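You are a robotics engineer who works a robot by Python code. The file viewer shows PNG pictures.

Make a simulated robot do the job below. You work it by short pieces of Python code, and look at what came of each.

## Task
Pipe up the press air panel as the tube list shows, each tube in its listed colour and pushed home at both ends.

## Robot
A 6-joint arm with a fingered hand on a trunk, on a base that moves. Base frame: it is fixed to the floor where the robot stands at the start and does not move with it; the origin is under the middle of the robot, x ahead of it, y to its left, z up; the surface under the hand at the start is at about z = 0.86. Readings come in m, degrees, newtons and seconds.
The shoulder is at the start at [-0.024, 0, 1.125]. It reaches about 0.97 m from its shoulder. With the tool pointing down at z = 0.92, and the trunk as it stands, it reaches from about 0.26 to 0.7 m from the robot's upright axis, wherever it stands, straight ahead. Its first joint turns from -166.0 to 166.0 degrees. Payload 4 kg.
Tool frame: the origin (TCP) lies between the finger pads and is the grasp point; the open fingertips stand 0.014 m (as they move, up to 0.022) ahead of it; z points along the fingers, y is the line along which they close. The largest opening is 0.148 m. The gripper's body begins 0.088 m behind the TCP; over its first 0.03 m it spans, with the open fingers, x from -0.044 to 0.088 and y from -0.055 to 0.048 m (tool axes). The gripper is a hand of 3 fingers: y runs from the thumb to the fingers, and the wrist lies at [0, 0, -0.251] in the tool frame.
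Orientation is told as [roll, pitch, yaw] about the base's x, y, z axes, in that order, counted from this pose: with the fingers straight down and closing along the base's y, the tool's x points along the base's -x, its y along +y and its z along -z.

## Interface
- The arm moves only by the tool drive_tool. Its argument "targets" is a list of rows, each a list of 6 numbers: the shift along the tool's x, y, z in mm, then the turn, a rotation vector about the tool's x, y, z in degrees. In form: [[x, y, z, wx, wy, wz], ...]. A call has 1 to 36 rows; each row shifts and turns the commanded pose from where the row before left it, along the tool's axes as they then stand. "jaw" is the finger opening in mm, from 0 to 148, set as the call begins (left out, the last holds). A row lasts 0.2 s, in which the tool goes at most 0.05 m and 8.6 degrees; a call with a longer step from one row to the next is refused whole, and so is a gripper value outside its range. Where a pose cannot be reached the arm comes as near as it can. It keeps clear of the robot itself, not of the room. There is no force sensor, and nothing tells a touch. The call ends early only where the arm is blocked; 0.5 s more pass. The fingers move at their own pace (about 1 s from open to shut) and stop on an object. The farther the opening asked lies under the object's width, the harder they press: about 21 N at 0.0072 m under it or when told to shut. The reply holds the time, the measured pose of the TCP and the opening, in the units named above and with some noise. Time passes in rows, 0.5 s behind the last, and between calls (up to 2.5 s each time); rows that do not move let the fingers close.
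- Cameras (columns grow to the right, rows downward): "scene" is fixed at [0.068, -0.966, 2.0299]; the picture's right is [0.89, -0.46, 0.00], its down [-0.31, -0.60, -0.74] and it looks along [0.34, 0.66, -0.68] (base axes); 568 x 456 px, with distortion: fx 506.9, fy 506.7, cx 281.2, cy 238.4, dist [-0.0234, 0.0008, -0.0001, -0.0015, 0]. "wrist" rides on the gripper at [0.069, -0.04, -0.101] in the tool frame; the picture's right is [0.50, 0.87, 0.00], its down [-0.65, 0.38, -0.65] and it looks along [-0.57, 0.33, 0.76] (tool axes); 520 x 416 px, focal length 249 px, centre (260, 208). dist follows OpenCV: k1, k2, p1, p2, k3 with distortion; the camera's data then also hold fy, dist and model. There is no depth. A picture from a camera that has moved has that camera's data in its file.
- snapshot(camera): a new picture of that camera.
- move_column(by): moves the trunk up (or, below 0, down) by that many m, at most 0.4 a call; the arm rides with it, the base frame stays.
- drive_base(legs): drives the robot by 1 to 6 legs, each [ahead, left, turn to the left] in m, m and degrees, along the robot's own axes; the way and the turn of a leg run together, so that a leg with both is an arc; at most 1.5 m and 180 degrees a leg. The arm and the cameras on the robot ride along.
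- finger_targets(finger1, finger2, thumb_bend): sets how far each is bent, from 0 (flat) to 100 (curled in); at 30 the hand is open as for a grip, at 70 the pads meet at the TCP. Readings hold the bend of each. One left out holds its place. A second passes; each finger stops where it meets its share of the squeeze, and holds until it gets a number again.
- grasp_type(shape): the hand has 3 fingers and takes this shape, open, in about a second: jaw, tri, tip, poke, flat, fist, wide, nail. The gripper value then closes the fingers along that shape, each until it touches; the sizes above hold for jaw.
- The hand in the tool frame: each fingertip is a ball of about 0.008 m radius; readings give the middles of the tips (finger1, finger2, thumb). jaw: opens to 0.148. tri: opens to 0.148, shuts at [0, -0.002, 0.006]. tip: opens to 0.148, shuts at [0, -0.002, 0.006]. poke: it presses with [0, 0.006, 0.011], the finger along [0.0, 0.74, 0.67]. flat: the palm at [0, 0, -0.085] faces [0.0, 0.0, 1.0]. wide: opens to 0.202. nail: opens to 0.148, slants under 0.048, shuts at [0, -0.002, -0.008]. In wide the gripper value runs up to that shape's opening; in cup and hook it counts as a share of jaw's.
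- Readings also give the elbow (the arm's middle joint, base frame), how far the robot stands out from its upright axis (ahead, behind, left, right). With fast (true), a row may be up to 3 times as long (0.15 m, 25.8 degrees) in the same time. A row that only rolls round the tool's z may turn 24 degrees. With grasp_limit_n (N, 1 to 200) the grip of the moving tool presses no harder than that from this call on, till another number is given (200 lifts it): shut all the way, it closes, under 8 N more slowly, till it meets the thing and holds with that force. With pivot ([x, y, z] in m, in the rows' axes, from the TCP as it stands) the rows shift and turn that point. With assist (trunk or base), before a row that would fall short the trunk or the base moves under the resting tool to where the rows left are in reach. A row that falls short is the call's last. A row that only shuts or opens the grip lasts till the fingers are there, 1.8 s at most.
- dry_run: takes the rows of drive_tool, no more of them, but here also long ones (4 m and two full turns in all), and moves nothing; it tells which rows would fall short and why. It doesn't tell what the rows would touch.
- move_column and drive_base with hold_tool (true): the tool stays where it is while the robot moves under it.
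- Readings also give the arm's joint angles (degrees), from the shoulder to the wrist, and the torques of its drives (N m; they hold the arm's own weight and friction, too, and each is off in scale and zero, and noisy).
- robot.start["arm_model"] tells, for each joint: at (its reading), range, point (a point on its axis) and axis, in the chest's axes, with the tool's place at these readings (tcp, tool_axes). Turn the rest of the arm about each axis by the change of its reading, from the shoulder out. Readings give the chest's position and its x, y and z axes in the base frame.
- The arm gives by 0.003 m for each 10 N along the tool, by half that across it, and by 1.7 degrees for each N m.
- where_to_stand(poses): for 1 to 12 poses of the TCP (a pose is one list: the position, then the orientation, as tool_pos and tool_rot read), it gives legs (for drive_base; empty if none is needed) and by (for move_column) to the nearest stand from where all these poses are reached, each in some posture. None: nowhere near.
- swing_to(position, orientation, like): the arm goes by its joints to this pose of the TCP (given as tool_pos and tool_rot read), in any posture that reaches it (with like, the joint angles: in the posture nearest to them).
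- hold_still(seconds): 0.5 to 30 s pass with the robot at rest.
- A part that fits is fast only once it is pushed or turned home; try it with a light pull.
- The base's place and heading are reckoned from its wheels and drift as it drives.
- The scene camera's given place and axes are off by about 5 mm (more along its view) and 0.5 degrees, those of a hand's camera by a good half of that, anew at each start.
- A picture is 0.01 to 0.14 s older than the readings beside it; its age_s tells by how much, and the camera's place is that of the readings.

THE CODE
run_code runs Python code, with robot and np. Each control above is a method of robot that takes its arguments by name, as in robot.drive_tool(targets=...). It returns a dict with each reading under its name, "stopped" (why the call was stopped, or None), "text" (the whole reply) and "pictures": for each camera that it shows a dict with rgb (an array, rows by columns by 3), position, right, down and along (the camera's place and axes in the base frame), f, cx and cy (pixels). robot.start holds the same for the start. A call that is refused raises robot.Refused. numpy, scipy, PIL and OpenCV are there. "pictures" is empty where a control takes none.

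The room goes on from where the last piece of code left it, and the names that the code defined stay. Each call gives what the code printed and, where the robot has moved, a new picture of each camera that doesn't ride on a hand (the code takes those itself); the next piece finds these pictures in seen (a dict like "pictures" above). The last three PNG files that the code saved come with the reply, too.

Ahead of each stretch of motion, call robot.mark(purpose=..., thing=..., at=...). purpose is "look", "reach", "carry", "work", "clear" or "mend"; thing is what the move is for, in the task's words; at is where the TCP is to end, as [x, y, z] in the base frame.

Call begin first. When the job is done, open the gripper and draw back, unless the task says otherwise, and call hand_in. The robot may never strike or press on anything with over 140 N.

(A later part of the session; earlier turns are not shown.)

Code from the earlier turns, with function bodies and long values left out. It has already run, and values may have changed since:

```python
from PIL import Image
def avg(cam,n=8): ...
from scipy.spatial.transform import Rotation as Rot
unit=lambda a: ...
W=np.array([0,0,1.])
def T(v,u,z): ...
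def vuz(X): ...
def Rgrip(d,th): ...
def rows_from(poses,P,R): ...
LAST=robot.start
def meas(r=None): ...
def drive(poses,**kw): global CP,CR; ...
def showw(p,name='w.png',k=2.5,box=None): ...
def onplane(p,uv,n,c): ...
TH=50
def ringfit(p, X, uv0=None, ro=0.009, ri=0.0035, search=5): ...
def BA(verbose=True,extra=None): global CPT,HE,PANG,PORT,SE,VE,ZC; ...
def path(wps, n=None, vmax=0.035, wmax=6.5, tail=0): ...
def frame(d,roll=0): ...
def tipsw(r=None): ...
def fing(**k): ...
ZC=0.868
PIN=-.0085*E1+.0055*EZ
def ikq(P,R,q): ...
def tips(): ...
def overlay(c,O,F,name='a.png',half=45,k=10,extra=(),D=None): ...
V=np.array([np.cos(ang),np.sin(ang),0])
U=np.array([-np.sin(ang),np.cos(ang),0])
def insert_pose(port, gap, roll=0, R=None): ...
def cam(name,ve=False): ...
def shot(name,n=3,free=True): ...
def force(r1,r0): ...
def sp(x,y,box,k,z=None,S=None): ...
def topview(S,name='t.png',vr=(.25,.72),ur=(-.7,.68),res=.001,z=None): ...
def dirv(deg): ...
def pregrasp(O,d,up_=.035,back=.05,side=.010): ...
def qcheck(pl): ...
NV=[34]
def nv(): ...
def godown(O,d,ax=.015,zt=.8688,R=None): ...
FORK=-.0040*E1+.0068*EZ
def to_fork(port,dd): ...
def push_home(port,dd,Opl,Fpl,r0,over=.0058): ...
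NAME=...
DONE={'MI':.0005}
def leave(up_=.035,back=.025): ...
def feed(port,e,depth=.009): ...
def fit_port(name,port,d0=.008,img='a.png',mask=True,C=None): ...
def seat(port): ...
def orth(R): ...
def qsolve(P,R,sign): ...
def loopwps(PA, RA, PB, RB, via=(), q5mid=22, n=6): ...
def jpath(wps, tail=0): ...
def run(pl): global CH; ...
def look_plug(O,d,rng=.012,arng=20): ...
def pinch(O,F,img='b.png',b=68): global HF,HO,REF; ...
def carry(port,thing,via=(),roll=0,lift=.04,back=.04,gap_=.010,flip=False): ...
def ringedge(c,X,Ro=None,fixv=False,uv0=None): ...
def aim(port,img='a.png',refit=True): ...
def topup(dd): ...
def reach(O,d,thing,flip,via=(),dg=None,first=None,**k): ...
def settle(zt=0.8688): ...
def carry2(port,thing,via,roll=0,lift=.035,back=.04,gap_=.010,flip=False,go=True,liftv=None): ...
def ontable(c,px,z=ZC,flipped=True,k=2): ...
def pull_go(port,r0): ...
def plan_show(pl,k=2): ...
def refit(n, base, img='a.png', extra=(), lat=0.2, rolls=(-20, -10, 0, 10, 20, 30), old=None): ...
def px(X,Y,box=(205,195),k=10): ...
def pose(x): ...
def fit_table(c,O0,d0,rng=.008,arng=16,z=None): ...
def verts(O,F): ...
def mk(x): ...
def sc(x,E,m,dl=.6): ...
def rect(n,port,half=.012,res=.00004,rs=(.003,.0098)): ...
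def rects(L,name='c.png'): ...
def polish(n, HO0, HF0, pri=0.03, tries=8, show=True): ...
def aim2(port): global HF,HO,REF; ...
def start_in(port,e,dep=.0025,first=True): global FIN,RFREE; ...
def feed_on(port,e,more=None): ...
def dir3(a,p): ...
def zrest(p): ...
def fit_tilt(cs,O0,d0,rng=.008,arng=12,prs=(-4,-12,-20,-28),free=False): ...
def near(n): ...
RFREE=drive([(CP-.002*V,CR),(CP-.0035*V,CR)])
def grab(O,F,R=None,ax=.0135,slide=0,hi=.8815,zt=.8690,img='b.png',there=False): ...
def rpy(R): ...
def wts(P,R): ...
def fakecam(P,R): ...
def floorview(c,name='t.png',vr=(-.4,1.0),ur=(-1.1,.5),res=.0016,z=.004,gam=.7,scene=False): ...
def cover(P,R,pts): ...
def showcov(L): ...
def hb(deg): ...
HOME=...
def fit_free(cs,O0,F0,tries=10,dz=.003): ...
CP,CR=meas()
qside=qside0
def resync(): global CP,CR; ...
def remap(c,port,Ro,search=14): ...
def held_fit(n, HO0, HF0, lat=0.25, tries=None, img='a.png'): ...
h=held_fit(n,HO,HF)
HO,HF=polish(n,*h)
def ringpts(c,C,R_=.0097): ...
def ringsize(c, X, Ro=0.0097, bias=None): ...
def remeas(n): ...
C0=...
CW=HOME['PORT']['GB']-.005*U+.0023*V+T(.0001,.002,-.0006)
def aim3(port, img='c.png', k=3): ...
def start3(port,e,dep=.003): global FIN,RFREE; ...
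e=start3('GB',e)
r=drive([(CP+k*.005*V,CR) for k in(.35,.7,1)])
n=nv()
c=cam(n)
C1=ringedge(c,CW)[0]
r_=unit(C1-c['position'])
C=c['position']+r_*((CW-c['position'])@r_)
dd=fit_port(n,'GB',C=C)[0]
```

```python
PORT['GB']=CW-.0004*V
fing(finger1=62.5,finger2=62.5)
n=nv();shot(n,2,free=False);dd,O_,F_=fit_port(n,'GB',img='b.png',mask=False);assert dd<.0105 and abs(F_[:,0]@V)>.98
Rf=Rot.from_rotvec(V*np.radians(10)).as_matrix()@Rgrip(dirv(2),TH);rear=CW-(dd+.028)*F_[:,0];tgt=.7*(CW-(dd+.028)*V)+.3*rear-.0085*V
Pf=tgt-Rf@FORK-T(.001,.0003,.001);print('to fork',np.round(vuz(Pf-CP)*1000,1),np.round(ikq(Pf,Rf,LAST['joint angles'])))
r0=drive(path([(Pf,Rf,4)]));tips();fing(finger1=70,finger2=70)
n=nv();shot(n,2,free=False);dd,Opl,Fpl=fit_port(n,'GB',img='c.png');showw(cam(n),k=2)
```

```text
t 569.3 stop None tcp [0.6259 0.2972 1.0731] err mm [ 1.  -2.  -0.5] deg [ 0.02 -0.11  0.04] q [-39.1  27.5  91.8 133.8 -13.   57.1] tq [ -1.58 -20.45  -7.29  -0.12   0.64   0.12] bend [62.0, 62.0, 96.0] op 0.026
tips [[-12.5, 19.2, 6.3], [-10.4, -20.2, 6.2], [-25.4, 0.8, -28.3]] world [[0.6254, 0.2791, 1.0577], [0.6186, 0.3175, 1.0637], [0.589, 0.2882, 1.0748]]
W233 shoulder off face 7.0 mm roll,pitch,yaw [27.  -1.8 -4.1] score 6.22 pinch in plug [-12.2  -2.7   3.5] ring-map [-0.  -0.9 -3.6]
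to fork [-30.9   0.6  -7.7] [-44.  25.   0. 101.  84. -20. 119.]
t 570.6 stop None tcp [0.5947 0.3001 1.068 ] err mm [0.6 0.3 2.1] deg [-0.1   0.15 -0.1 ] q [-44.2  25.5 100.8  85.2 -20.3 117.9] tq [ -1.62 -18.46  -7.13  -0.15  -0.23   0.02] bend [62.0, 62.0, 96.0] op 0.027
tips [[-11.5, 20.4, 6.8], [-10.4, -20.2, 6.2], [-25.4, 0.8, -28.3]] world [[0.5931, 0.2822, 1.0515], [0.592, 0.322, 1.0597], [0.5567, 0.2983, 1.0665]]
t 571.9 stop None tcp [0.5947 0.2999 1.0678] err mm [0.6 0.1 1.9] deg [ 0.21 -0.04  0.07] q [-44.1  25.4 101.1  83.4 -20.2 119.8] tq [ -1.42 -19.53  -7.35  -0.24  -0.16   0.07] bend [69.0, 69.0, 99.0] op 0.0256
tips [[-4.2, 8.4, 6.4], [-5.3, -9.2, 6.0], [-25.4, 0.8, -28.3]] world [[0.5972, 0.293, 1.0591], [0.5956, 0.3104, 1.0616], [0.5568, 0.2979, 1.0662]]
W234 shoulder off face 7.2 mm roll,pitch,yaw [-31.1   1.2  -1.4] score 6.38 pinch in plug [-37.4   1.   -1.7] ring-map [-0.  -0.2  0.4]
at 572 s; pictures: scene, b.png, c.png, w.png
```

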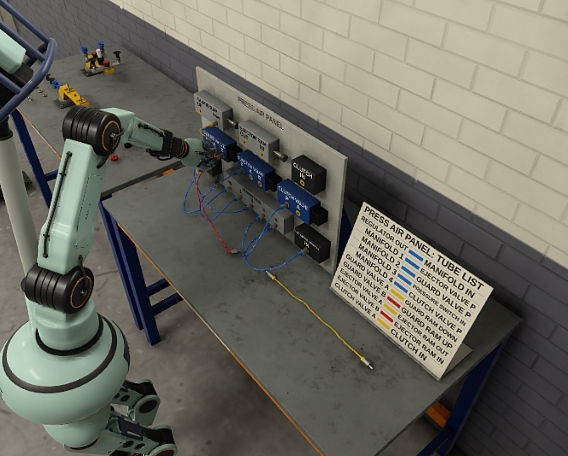

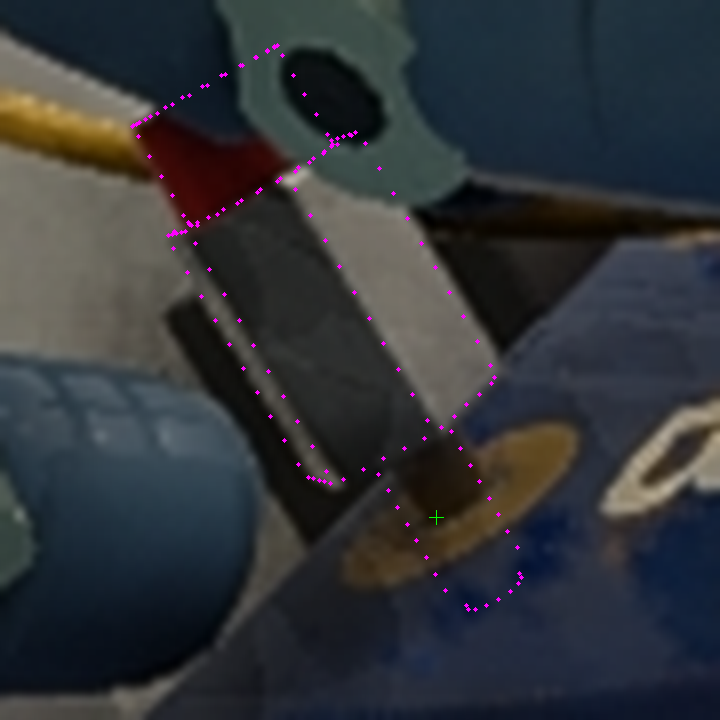

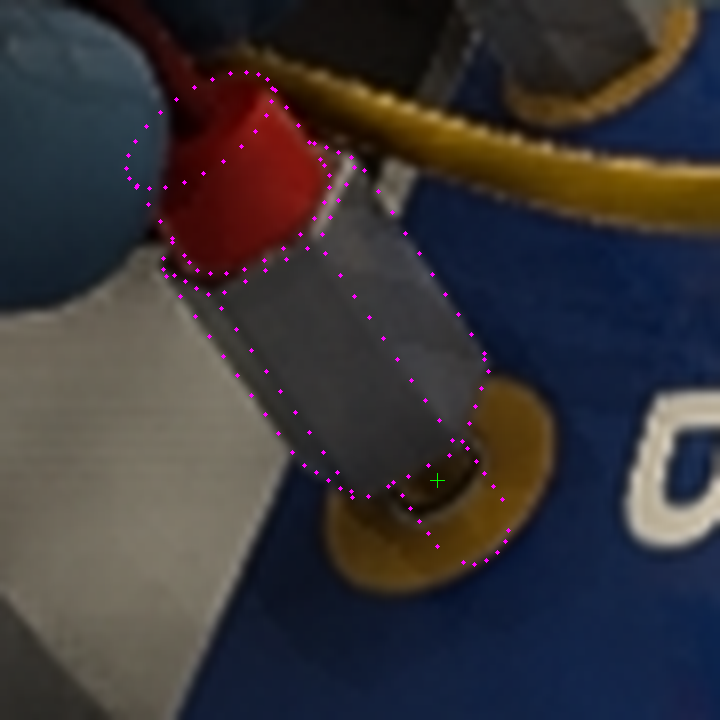

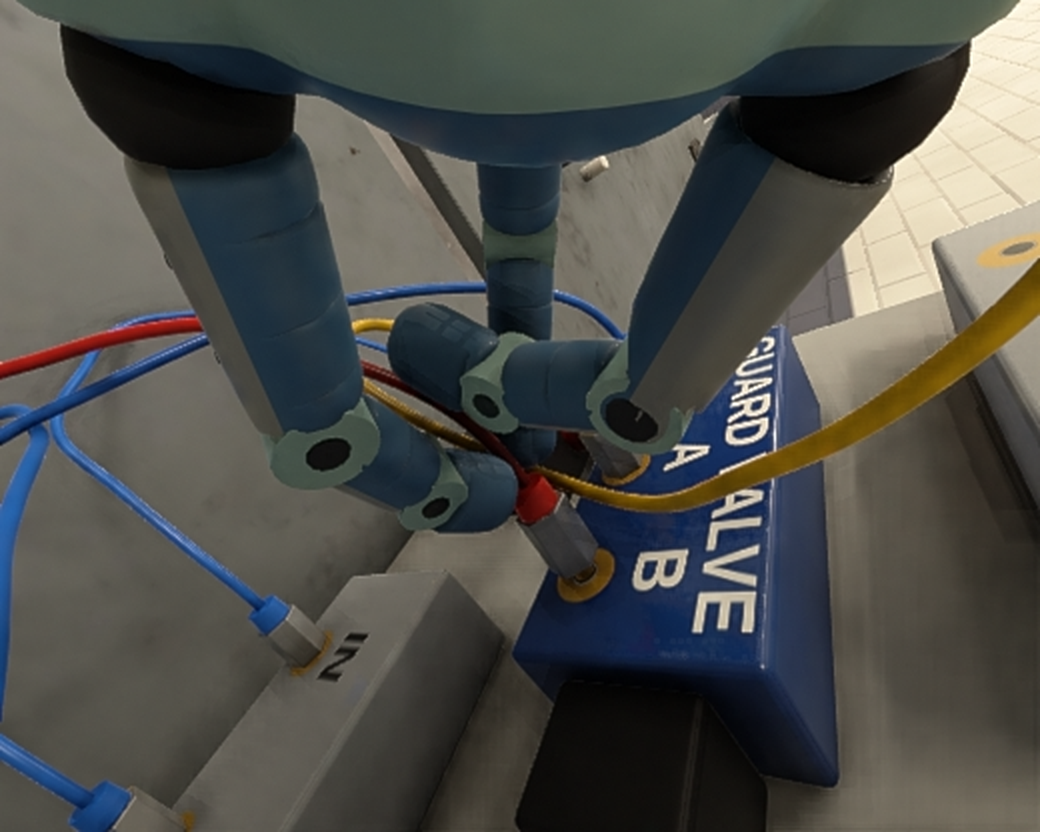

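```python
dd=push_home('GB',dd,Opl,Fpl,r0)
if dd<.0012: pull_go('GB',r0)
else: print('NOT HOME')
S=avg('scene',3);topview(S)
```

```text
t 573.4 stop None tcp [0.6025 0.2998 1.0663] err mm [-7.   0.   0.4] deg [0.2  0.16 0.1 ] q [-43.4  26.5  99.1  86.6 -19.3 116.1] tq [  2.08 -23.05 -14.83  -1.51  -1.41   0.08] bend [69.0, 70.0, 96.0] op 0.0306
push 15.4 mm, force [18.3  2.1  4.5]
tips [[-1.8, 9.8, 6.0], [-2.1, -7.0, 5.6], [-25.3, -0.1, -32.3]] world [[0.6063, 0.2912, 1.0594], [0.6052, 0.3077, 1.0624], [0.5615, 0.2982, 1.0675]]
W235 shoulder off face -0.4 mm roll,pitch,yaw [28.1  0.5 -2.3] score 6.39 pinch in plug [-35.4  -1.9   0.6] ring-map [0. 0. 0.]
t 574.2 stop None tcp [0.5998 0.2996 1.0668] err mm [ 2.3 -0.2  0.9] deg [ 0.31 -0.13 -0.05] q [-43.9  25.9 100.4  83.8 -20.1 119.3] tq [ -3.28 -18.61  -5.04  -0.07   0.48   0.09] bend [68.0, 68.0, 96.0] op 0.03
pull [-4.7  1.  -0.2]
t 575.6 stop None tcp [0.5983 0.3011 1.0666] err mm [0.8 1.3 0.7] deg [ 0.21 -0.04  0.07] q [-44.   25.8 100.5  83.8 -20.1 119.4] tq [ -1.42 -19.1   -7.04  -0.21  -0.17   0.07] bend [62.0, 62.0, 96.0] op 0.0292
tips [[-11.2, 19.9, 5.5], [-11.8, -19.1, 6.4], [-24.6, -0.1, -30.3]] world [[0.596, 0.2836, 1.0511], [0.5949, 0.3222, 1.057], [0.5593, 0.2997, 1.067]]
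W236 shoulder off face 1.1 mm roll,pitch,yaw [29.2  0.9 -0.9] score 6.76 pinch in plug [-45.1   2.2  -7.4] ring-map [-0.  -0.9  0.5]
at 576 s; pictures: scene, b.png, a.png, t.png
```

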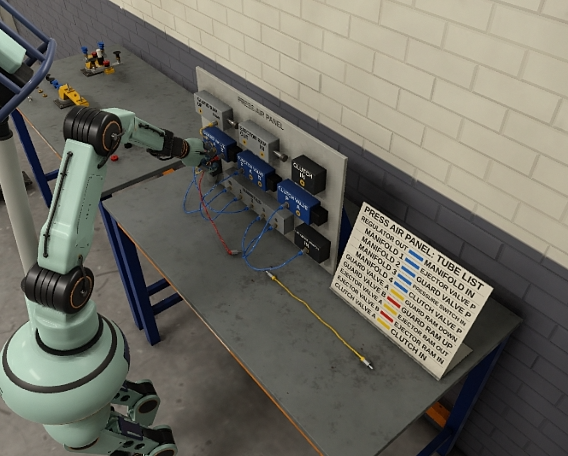

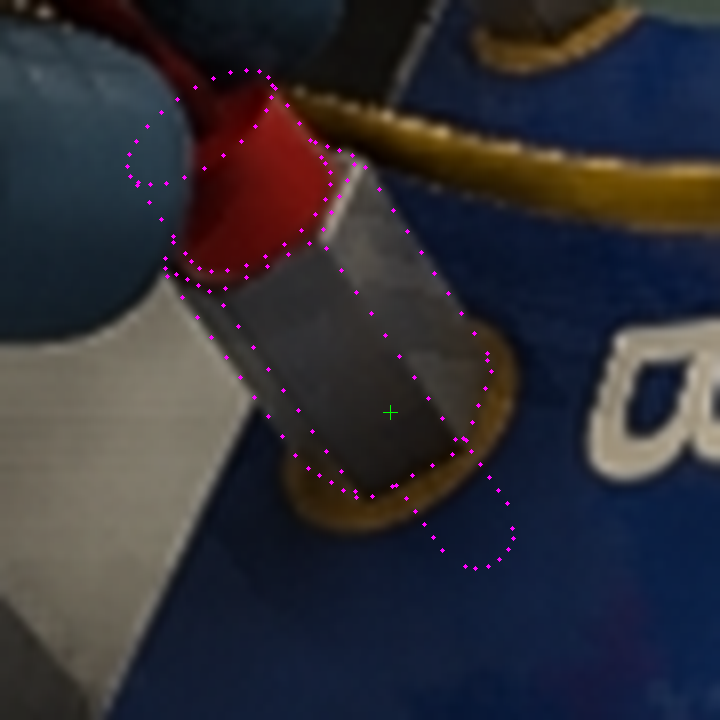

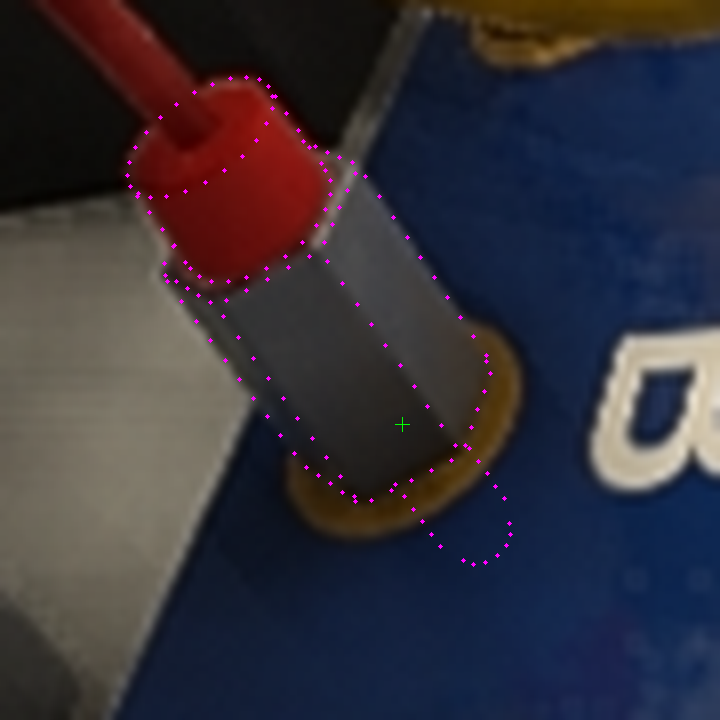

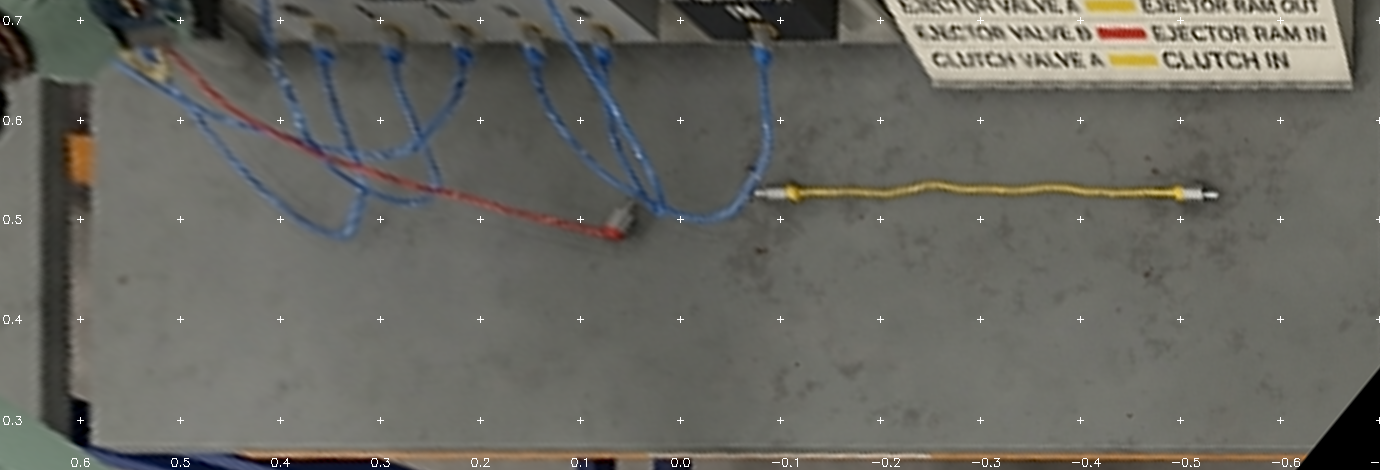

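```python
S=avg('scene',10);topview(S,vr=(.36,.66),ur=(-.12,.3),res=.0003)
im=S['rgb'][200:290,190:280];Image.fromarray(((im/255)**.7*255).clip(0,255).astype(np.uint8)).resize((990,990),Image.BICUBIC).save('a.png')
rects([('W235','GB'),('W236','GB'),('W181','GD')]);print(DONE)
```

```text
W235 [ 0.59  0.56 -0.59]
W236 [ 0.62  0.54 -0.57]
W181 [ 0.63  0.25 -0.74]
{'MI': 0.0005, 'RO': np.float64(4.5922503407934016e-05), 'M1': np.float64(-0.00012377238613069748), 'EP': np.float64(-8.632799858533598e-06), 'M2': np.float64(-0.00040429430633322867), 'GP': np.float64(0.001160560480959461), 'M3': np.float64(-0.00024366848446621833), 'PS': np.float64(0.0005349220230878625), 'M4': np.float64(-0.00021395829397935221), 'CP': np.float64(-0.0001751395196795143), 'GA': np.float64(0.0010240361336420816), 'GD': np.float64(0.0006658702224218104), 'GB': np.float64(0.001075369889039085)}
at 576 s; pictures: t.png, a.png, c.png
```

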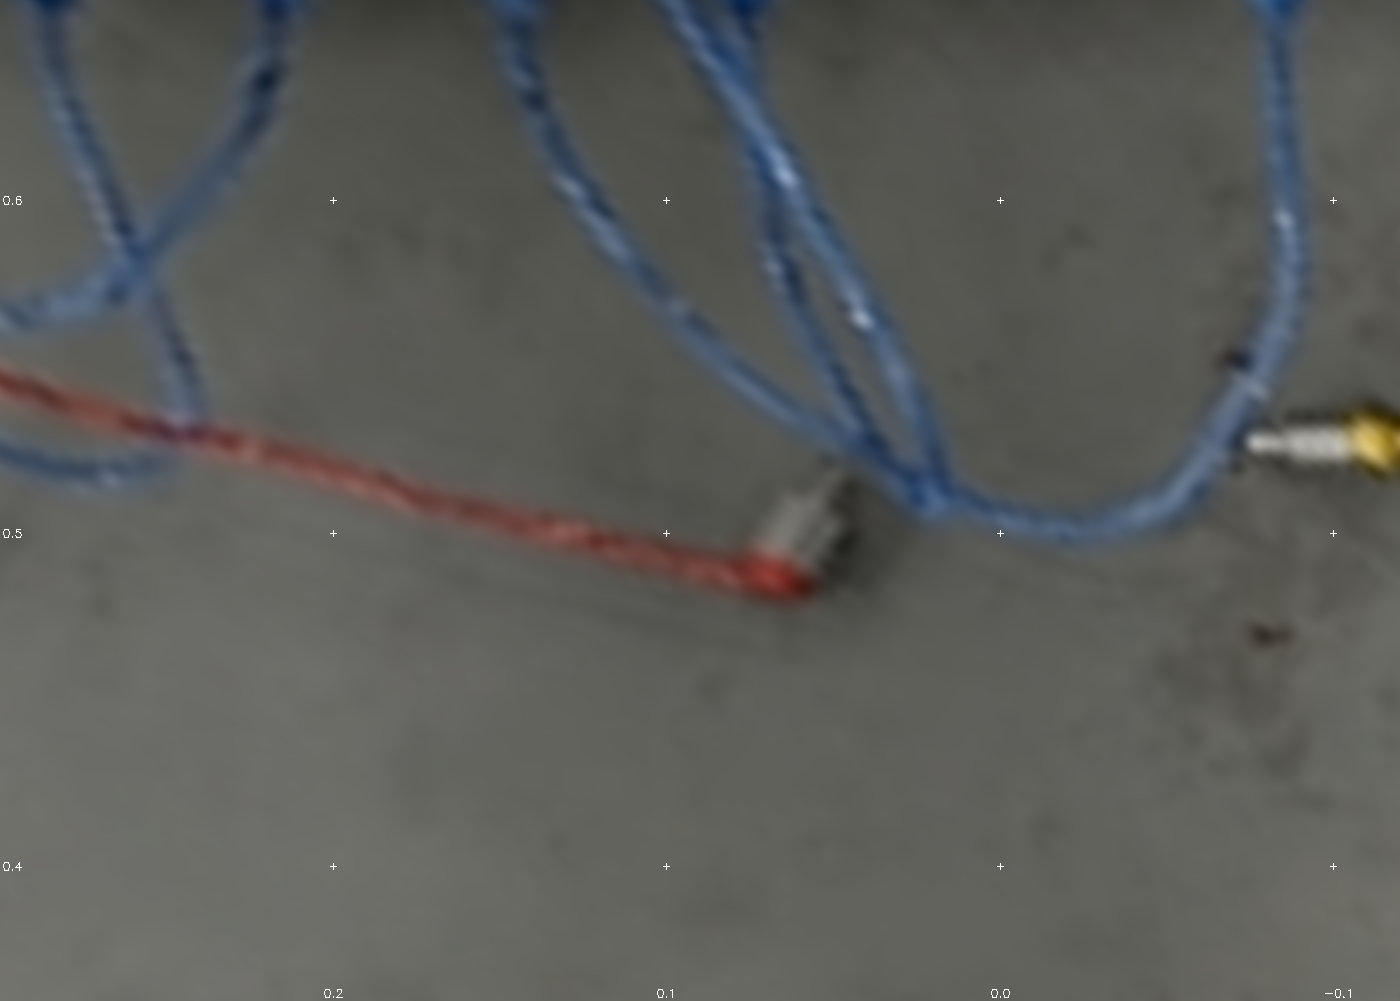

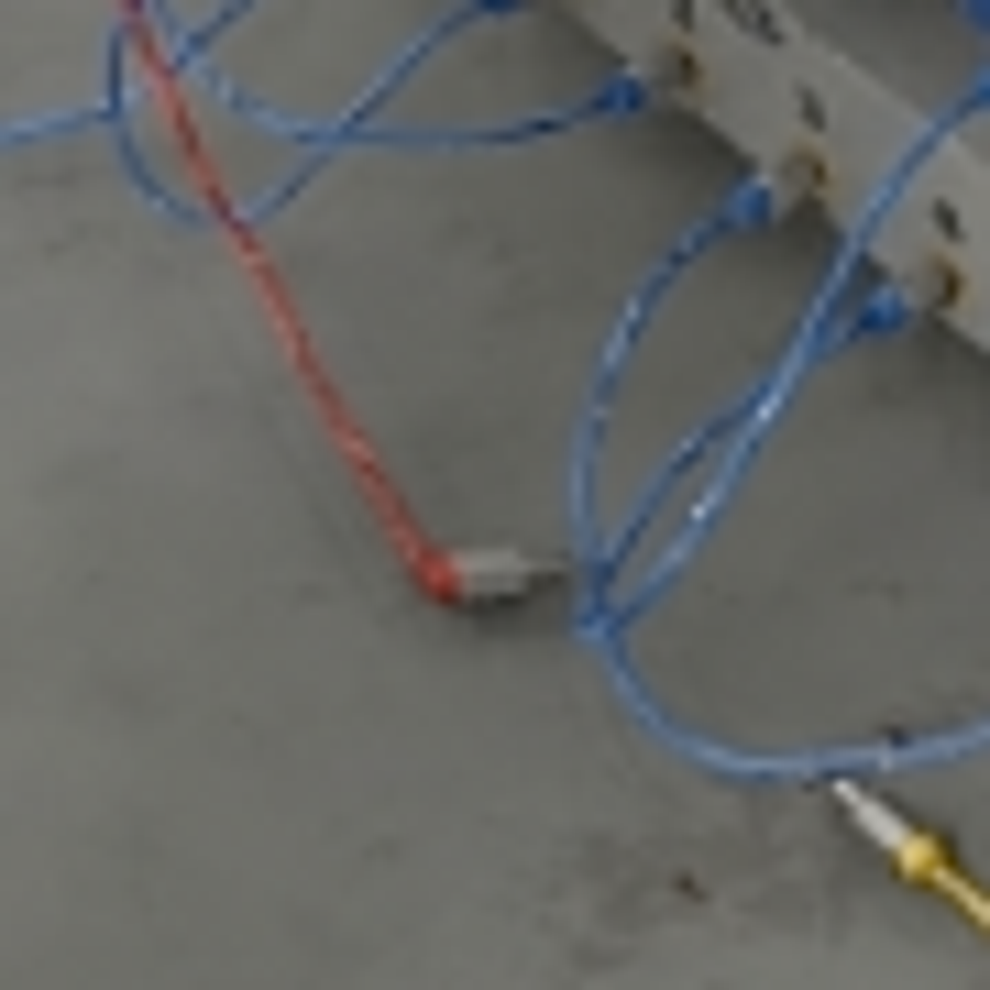

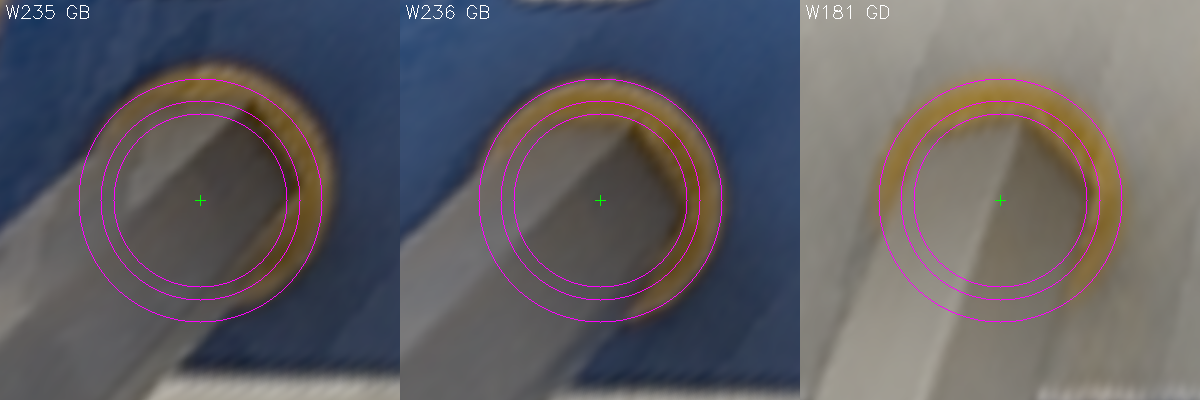

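```python
O=T(.510,.048,ZC);d=dirv(-33)
Pn,Rn=pregrasp(O,d,up_=.034,back=.035,side=.008)
print([np.round(qside(Pn,Rn,f)).tolist() for f in(0,1)])
pl,QQ=jpath([(CP+.03*W-.04*V-.012*U,CR,2,1),(T(.46,.2,1.11),None,1,None),(T(.43,.10,1.02),None,1,None),(Pn+.03*W-.015*d,Rn,1,1),(Pn,Rn,2,1)]);plan_show(pl)
```

```text
[[-38.0, 31.0, 0.0, 129.0, -109.0, 48.0, -19.0], [-38.0, 31.0, 0.0, 129.0, 71.0, -48.0, 161.0]]
rows 17 q min [-48.   4. 102.  71. -48. 118.] max [-38.  31. 136.  86. -21. 161.] end [-38.  31. 129.  71. -48. 161.] pitch [39. 39. 39. 41. 41. 40.]
[0.588 0.297 1.073] wrist [0.396 0.262 1.231] cam [0.539 0.211 1.155] dir 2 pitch 0
[0.56  0.286 1.091] wrist [0.368 0.253 1.25 ] cam [0.51  0.2   1.173] dir 1 pitch 0
[0.517 0.252 1.102] wrist [0.324 0.232 1.26 ] cam [0.462 0.169 1.184] dir -3 pitch 0
[0.469 0.205 1.105] wrist [0.273 0.205 1.263] cam [0.405 0.129 1.186] dir -8 pitch 0
[0.446 0.154 1.068] wrist [0.257 0.186 1.23 ] cam [0.375 0.09  1.154] dir -16 pitch -1
[0.434 0.105 1.02 ] wrist [0.258 0.173 1.185] cam [0.358 0.057 1.111] dir -24 pitch -1
[0.447 0.082 0.963] wrist [0.282 0.178 1.127] cam [0.367 0.048 1.058] dir -31 pitch -1
[0.459 0.072 0.928] wrist [0.297 0.177 1.09 ] cam [0.378 0.042 1.024] dir -33 pitch 0
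[0.466 0.067 0.912] wrist [0.304 0.172 1.073] cam [0.385 0.038 1.007] dir -33 pitch 0
[0.466 0.067 0.912] wrist [0.304 0.172 1.073] cam [0.385 0.038 1.007] dir -33 pitch 0
at 576 s; pictures: none, as the robot has not moved
```

```python
robot.mark(purpose='reach',thing='other end of the red tube, for GUARD RAM UP',at=[float(x) for x in Pn])
run(pl);n=nv();shot(n);c=cam(n);showw(c,k=2);S=avg('scene',3);topview(S)
O,F=fit_tilt(c,O,d,rng=.012,arng=20,prs=(0,-8,-16));overlay(c,O,F,k=8)
```

```text
t 579.5 stop None tcp [0.4647 0.0672 0.9103] err mm [-0.9 -0.1 -1.4] deg [-0.11 -0.17  0.01] q [-38.1  31.7 129.1  70.4 -48.7 161.7] tq [ -1.32 -17.39  -2.83  -0.15  -0.63   0.12] bend [62.0, 62.0, 94.0] op 0.0262
plug [0.5098 0.0511 0.8676] dir -30.0 pitch 0.1 roll -14.8 dz -0.1 score 6.50
plug [0.5096 0.0511 0.8678] dir -29.9 pitch -0.1 roll -14.6 dz 0.1 score 6.50
plug [0.5098 0.0511 0.8676] dir -30.0 pitch 0.0 roll -14.6 dz -0.1 score 6.48
plug [0.5099 0.0511 0.8675] dir -29.9 pitch -1.3 roll 3.7 dz -0.2 score 5.94
at 580 s; pictures: scene, w.png, t.png, a.png
```

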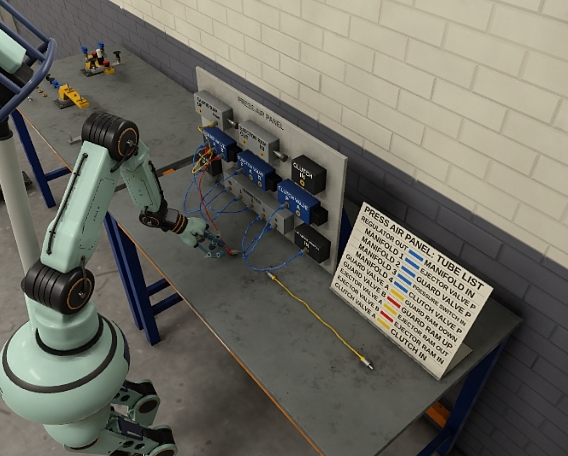

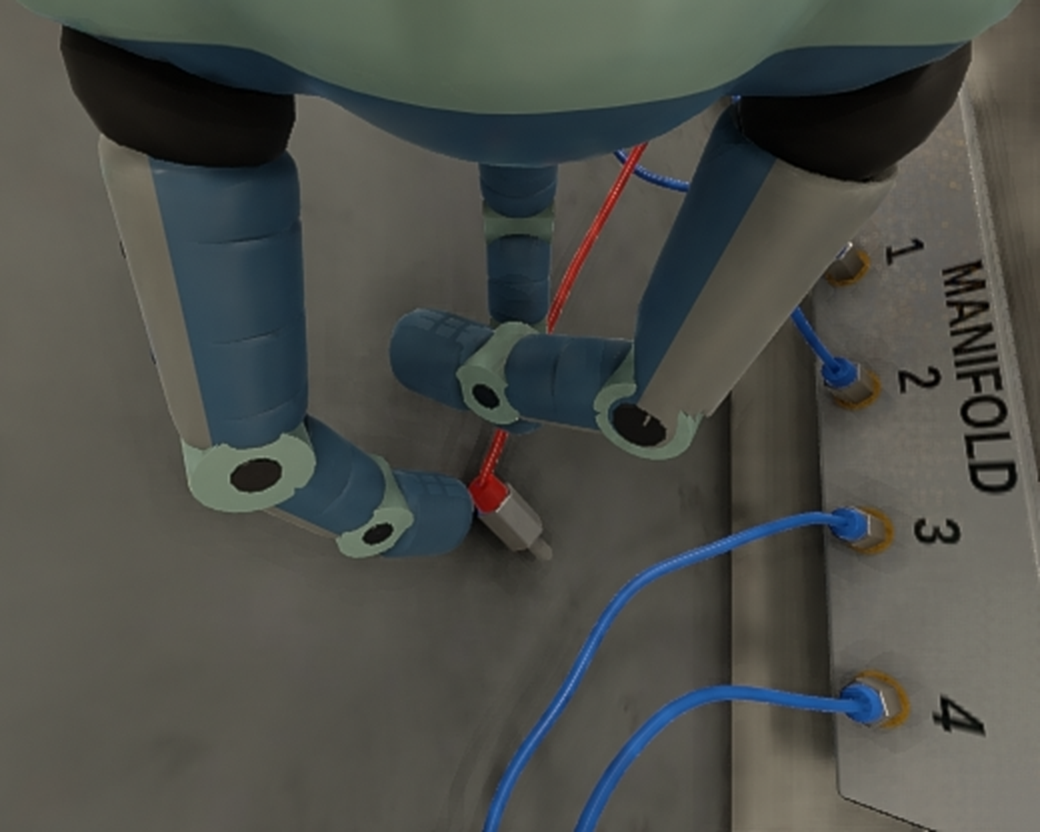

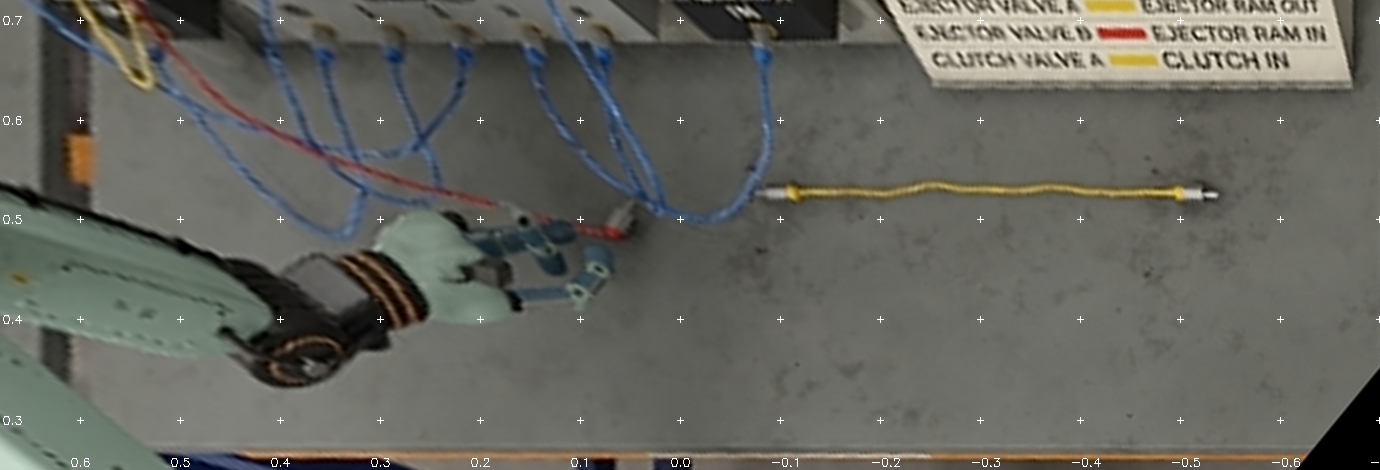

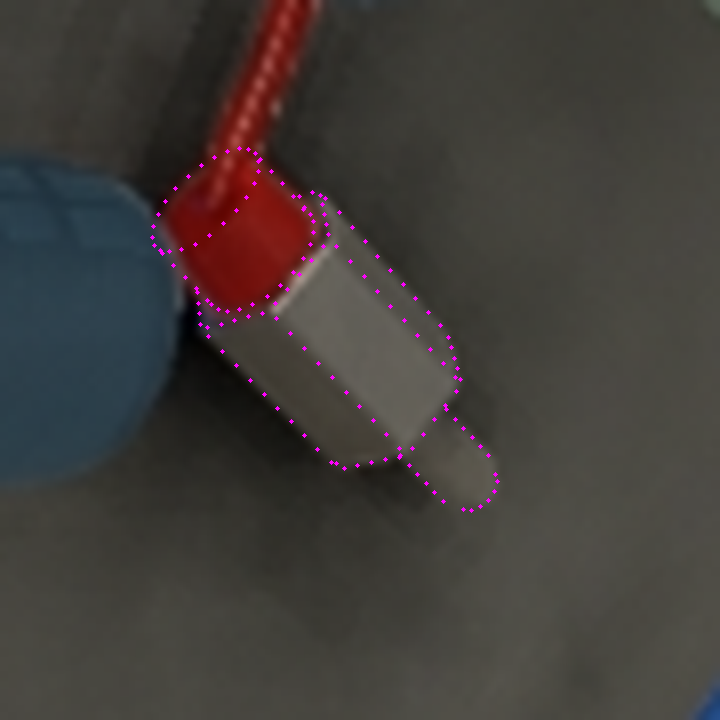

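```python
d=unit(F[:,0]*[1,1,0]);Rg=Rgrip(d,TH);Pg=O-.013*d-Rg@PIN;Pg[2]=.8815
drive(path([(Pg+.030*W-.008*d,Rg,1.5),(Pg+.014*W,Rg,1.2),(Pg+.002*W,Rg,1.6)]))
O,F=look_plug(O,d,.006,16);print(np.round((tipsw()[:2]-O)@frame(F[:,0])*1000,1))
```

```text
t 581.2 stop None tcp [0.5001 0.057  0.8827] err mm [ 0.5 -0.  -0.8] deg [-0.14 -0.04  0.07] q [-33.4  36.8 124.5  62.1 -46.7 163.1] tq [ -1.09 -18.48  -2.61  -0.16  -0.66   0.1 ] bend [62.0, 62.0, 96.0] op 0.0263
plug [0.5096 0.0507 0.8677] dir -29.6 roll -11.0 score 6.72
[[-14.3 -19.1   2.9]
 [-13.6  21.3   2.7]]
at 581 s; pictures: scene, w.png, a.png
```

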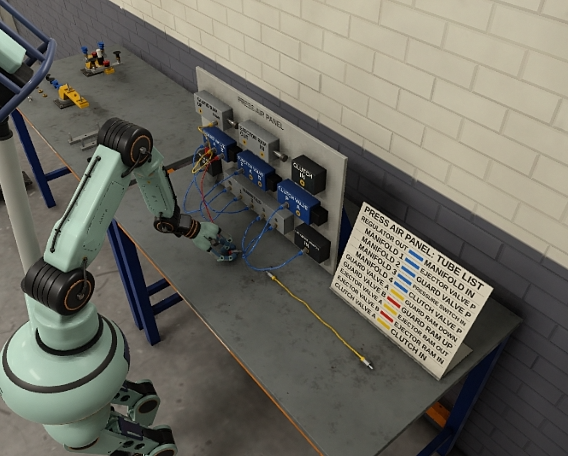

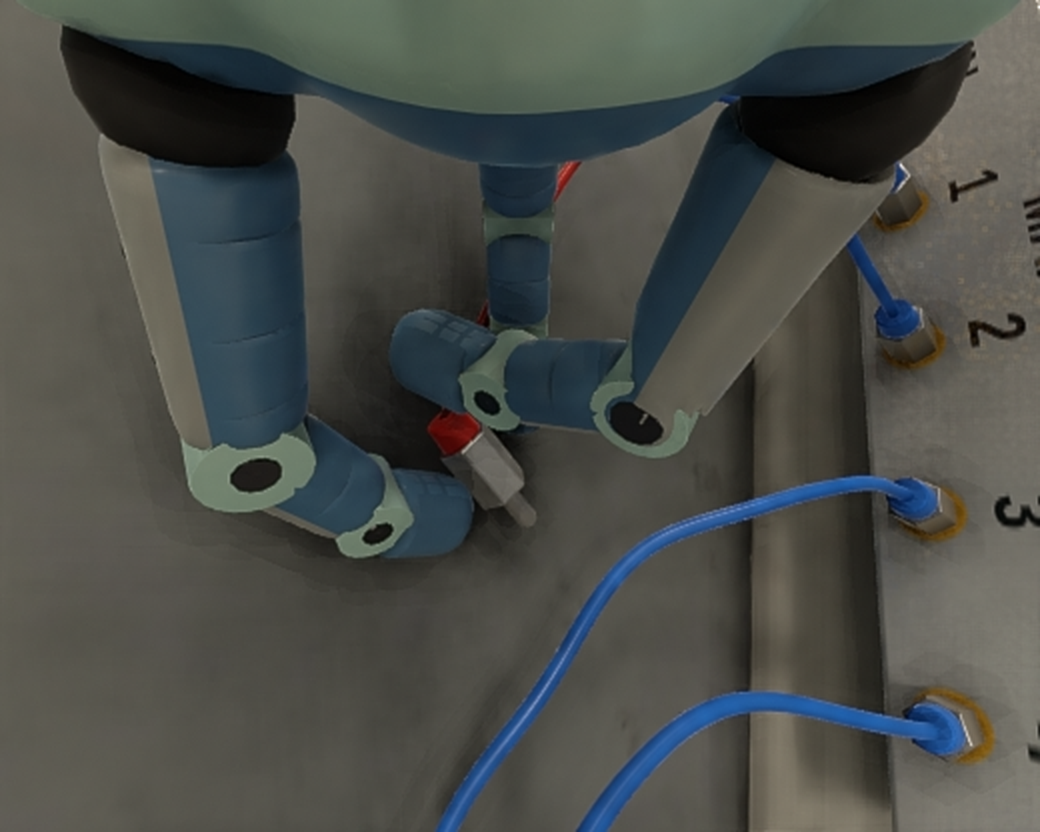

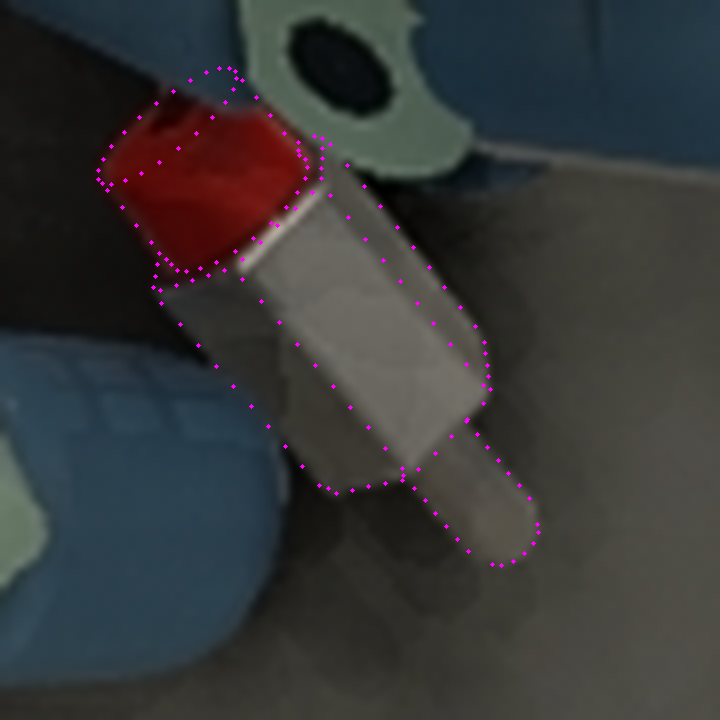

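```python
def close_on(O,F,zt=.8701,img='b.png'):
    d=unit(F[:,0]*[1,1,0]);z1=meas()[0][2];fing(finger1=65,finger2=65)
    zm=np.mean([z1,meas()[0][2]]);t=np.mean(LAST['fingertips'][:2],0);z=zm+(CR@t)[2];dz=min(0,max(-.005,zt-z));sk=min(0,zm+dz-.0009-CP[2]);print('tips z',round(z,4),'need',round(dz*1000,1),'sink',round(sk*1000,1))
    if dz<-.0004: drive([(CP+.65*sk*W,CR),(CP+sk*W,CR)]);print('settled',np.round((tipsw()[:2]-O)@frame(d)*1000,1).tolist())
    pinch(O,F,img)
close_on(O,F)
```

```text
t 582.3 stop None tcp [0.5002 0.0571 0.8826] err mm [ 0.5  0.1 -0.9] deg [-0.14 -0.04  0.07] q [-33.4  36.8 124.5  62.1 -46.7 163.1] tq [ -1.05 -18.21  -2.84  -0.09  -0.74   0.07] bend [65.0, 65.0, 95.0] op 0.0256
tips [[-8.6, 15.0, 5.7], [-8.6, -15.9, 6.6], [-25.7, 0.3, -27.4]] world [[0.4917, 0.0446, 0.8724], [0.5077, 0.0711, 0.8717], [0.4675, 0.0755, 0.8805]]
tips z 0.8721 need -2.0 sink -3.8
t 583.1 stop None tcp [0.4995 0.0562 0.8796] err mm [-0.2 -0.8 -0.1] deg [-0.05 -0.09  0.07] q [-33.3  37.3 124.5  61.5 -47.  163.7] tq [ -0.87 -18.33  -2.61  -0.03  -0.62   0.05] bend [65.0, 65.0, 94.0] op 0.0256
settled [[-12.7, -15.2, 1.7], [-12.4, 15.1, 2.4]]
t 584.0 stop None tcp [0.4999 0.0567 0.8787] err mm [ 0.2 -0.3 -1. ] deg [-0.05 -0.09  0.07] q [-33.4  37.3 124.6  61.4 -47.  163.9] tq [ -0.85 -17.24  -2.67  -0.06  -0.51   0.07] bend [67.0, 65.0, 96.0] op 0.0278
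tips [[-3.6, 12.0, 7.1], [-6.1, -15.1, 8.7], [-25.7, 0.3, -27.4]] world [[0.4966, 0.0448, 0.8714], [0.5098, 0.0684, 0.8684], [0.4672, 0.0752, 0.8766]]
tip distance 27.3
held: score 7.26 pitch up 0.5 yaw left 0.3 roll -21.7; pinch in plug frame [-12.9  -0.    2.4] tip(tool) [10.8 -0.9 29.7] spread [0.0, 0.1, 1.0, 2.2]
at 584 s; pictures: scene, b.png
```

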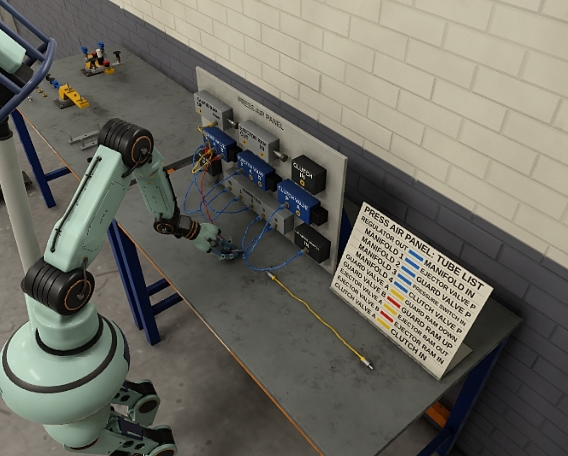

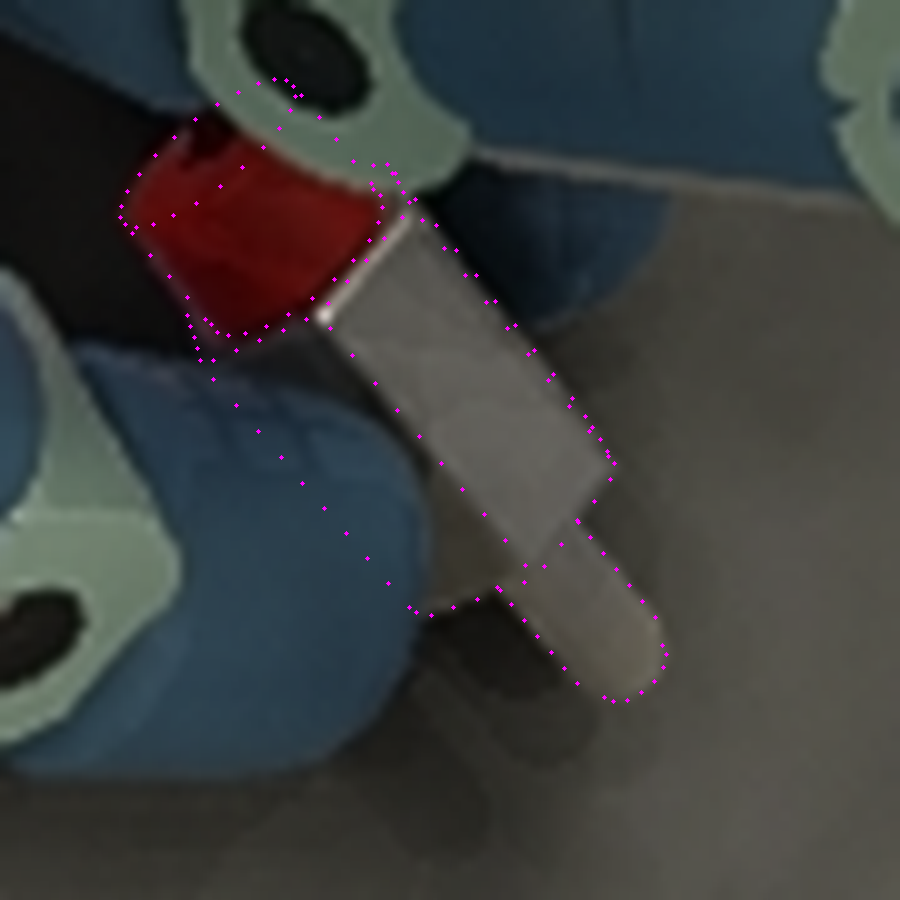

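```python
Pi,Ri=insert_pose('GU',.014,-20);print(vuz(PORT['GU']),vuz(PORT['GD']))
pl,QQ=jpath([(CP+.035*W-.012*V+.004*U,CR,2.5,1),(T(.43,.11,.99),None,1,None),(T(.385,.21,1.12),None,1,None),(T(.395,.33,1.21),None,1,None),(T(.47,.41,1.215),None,1,None),(Pi-.045*V+.003*W,Ri,1,1),(Pi,Ri,2.5,1)],tail=1);plan_show(pl)
print(np.round([np.linalg.norm(P-(PORT['GB']-.028*V)) for P,R in pl[::2]],2))
```

```text
[0.6413 0.4189 1.1812] [0.6414 0.3186 1.1812]
rows 28 q min [-73.   3.  51.  62. -67.  56.] max [-34.  43. 137. 121. -46. 163.] end [-62.  43.  51. 121. -67.  56.] pitch [40. 40. 38. 35. 32. 31. 33. 36. 38. 37.]
[0.497 0.058 0.886] wrist [0.331 0.154 1.047] cam [0.418 0.024 0.982] dir -30 pitch 0
[0.492 0.06  0.902] wrist [0.326 0.156 1.063] cam [0.413 0.026 0.998] dir -30 pitch 0
[0.477 0.07  0.928] wrist [0.309 0.165 1.088] cam [0.4   0.036 1.025] dir -28 pitch 0
[0.447 0.095 0.967] wrist [0.271 0.184 1.123] cam [0.375 0.061 1.068] dir -22 pitch 1
[0.422 0.128 1.014] wrist [0.235 0.206 1.162] cam [0.353 0.093 1.116] dir -15 pitch 3
[0.404 0.168 1.066] wrist [0.205 0.23  1.205] cam [0.336 0.129 1.168] dir -8 pitch 5
[0.388 0.211 1.118] wrist [0.179 0.255 1.25 ] cam [0.322 0.168 1.219] dir -2 pitch 7
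[0.39  0.266 1.162] wrist [0.177 0.298 1.291] cam [0.325 0.22  1.264] dir 2 pitch 8
[0.397 0.322 1.202] wrist [0.184 0.346 1.332] cam [0.336 0.275 1.305] dir 5 pitch 7
[0.435 0.372 1.213] wrist [0.226 0.405 1.349] cam [0.376 0.33  1.319] dir 4 pitch 5
[0.482 0.409 1.211] wrist [0.28  0.452 1.354] cam [0.427 0.372 1.321] dir 3 pitch 3
[0.535 0.419 1.199] wrist [0.342 0.474 1.35 ] cam [0.483 0.387 1.312] dir 0 pitch 0
[0.569 0.422 1.194] wrist [0.379 0.479 1.347] cam [0.518 0.391 1.307] dir -1 pitch 0
[0.59  0.422 1.192] wrist [0.399 0.479 1.345] cam [0.538 0.39  1.306] dir -1 pitch 0
[0.598 0.422 1.192] wrist [0.407 0.479 1.344] cam [0.546 0.39  1.305] dir 0 pitch 0
[0.598 0.422 1.192] wrist [0.407 0.479 1.344] cam [0.546 0.39  1.305] dir 0 pitch 0
[0.32 0.31 0.3  0.28 0.26 0.25 0.25 0.25 0.26 0.25 0.23 0.2  0.19 0.18 0.18]
at 584 s; pictures: none, as the robot has not moved
```

```python
robot.mark(purpose='carry',thing='red tube to GUARD RAM UP',at=[float(x) for x in Pi])
run(pl);tips();n=nv();shot(n,6,free=False);c=cam(n);showw(c,k=2)
def ring_est(n,port):
    c=cam(n);X=PORT[port];uv=ringfit(c,X,None,search=14)[0];C1=ringedge(c,onplane(c,uv,V,X@V))[0];C0=ringsize(c,C1,bias=.1,Ro=.0097)[0];Cs,b,k=ringsize(c,C1)
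    print('los',np.round(vuz(unit(C1-c['position'])),2),'plane',np.round(vuz(C1-X)*1000,1),'size',np.round(vuz(C0-X)*1000,1),'free blur %.2f'%b,np.round(vuz(Cs-X)*1000,1),k);return C1,C0
C1,C0=ring_est(n,'GU');CW=.5*(C1+C0)
h=held_fit(n,HO,HF);HO,HF=polish(n,*h);REF=n;e=aim3('GU','a.png')
im=np.array(Image.open('a.png'));Image.fromarray(((im/255)**.6*255).astype(np.uint8)).save('a.png')
```

```text
Traceback (most recent call last):
  File "code257", line 2, in <module>
    run(pl);tips();n=nv();shot(n,6,free=False);c=cam(n);showw(c,k=2)
    ~~~^^^^
  File "code68", line 4, in run
    t=robot.dry_run(targets=rows_from(pl[:36],CP,CR))['text'];assert t.startswith('every row'),t
                                                                     ~~~~~~~~~~~~^^^^^^^^^^^^^
AssertionError: would fall short: row 12, 13, 14, 15, 16, 17 (row 12: the arm would meet the robot's body; short by 0.014 m and 1.0 degrees; another posture of the arm reaches the last pose; with assist the robot looks for a place from which the rows are in reach)
fingertips at the last pose, as now bent (base frame): [[0.502, 0.525, 1.189], [0.498, 0.549, 1.177], [0.46, 0.53, 1.191]]
at 584 s; pictures: scene
```

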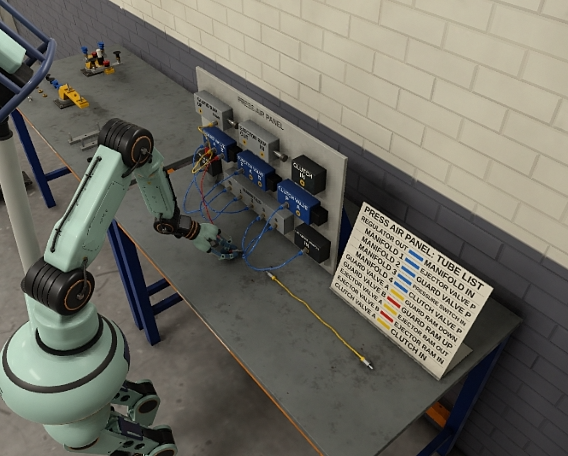

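```python
Rv=Rgrip(dirv(14),46)
pl,QQ=jpath([(CP+.035*W-.012*V+.004*U,CR,2.5,1),(T(.435,.11,.99),None,1,None),(T(.41,.21,1.12),None,1,None),(T(.435,.33,1.215),Rv,1,1),(T(.50,.405,1.215),None,1,None),(Pi-.04*V+.003*W,Ri,1,1),(Pi,Ri,2.5,1)],tail=1);plan_show(pl)
print(robot.dry_run(targets=rows_from(pl[:36],CP,CR))['text'])
```

```text
rows 27 q min [-65.  -1.  51.  62. -67.  56.] max [-34.  43. 133. 125. -37. 163.] end [-62.  43.  51. 121. -67.  56.] pitch [40. 40. 42. 43. 44. 44. 43. 39. 38.]
[0.497 0.058 0.886] wrist [0.331 0.154 1.047] cam [0.418 0.024 0.982] dir -30 pitch 0
[0.492 0.06  0.902] wrist [0.326 0.156 1.063] cam [0.413 0.026 0.998] dir -30 pitch 0
[0.478 0.07  0.928] wrist [0.312 0.164 1.091] cam [0.402 0.036 1.026] dir -28 pitch 0
[0.45  0.096 0.969] wrist [0.283 0.182 1.136] cam [0.382 0.059 1.072] dir -23 pitch -2
[0.43  0.131 1.017] wrist [0.259 0.2   1.187] cam [0.369 0.088 1.122] dir -17 pitch -3
[0.42  0.172 1.07 ] wrist [0.243 0.218 1.242] cam [0.365 0.121 1.175] dir -10 pitch -4
[0.413 0.216 1.123] wrist [0.233 0.233 1.297] cam [0.366 0.155 1.226] dir -2 pitch -4
[0.422 0.269 1.167] wrist [0.244 0.259 1.343] cam [0.385 0.2   1.269] dir 5 pitch -4
[0.436 0.323 1.206] wrist [0.259 0.288 1.381] cam [0.407 0.248 1.307] dir 12 pitch -4
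[0.472 0.373 1.215] wrist [0.29  0.359 1.387] cam [0.439 0.31  1.323] dir 11 pitch -4
[0.517 0.409 1.209] wrist [0.328 0.433 1.372] cam [0.474 0.364 1.321] dir 6 pitch -2
[0.559 0.421 1.196] wrist [0.369 0.474 1.35 ] cam [0.509 0.388 1.31 ] dir 0 pitch -1
[0.582 0.422 1.193] wrist [0.391 0.479 1.346] cam [0.531 0.39  1.307] dir -1 pitch 0
[0.598 0.422 1.192] wrist [0.407 0.479 1.344] cam [0.546 0.39  1.305] dir 0 pitch 0
[0.598 0.422 1.192] wrist [0.407 0.479 1.344] cam [0.546 0.39  1.305] dir 0 pitch 0
would fall short: row 18, 19, 20, 21, 22, 23, 24, 25, 26, 27 (row 18: the arm would meet the robot's body; short by 0.022 m and 2.0 degrees; another posture of the arm reaches the last pose; with assist the robot looks for a place from which the rows are in reach)
fingertips at the last pose, as now bent (base frame): [[0.503, 0.525, 1.188], [0.498, 0.549, 1.177], [0.461, 0.53, 1.191]]
at 584 s; pictures: scene
```

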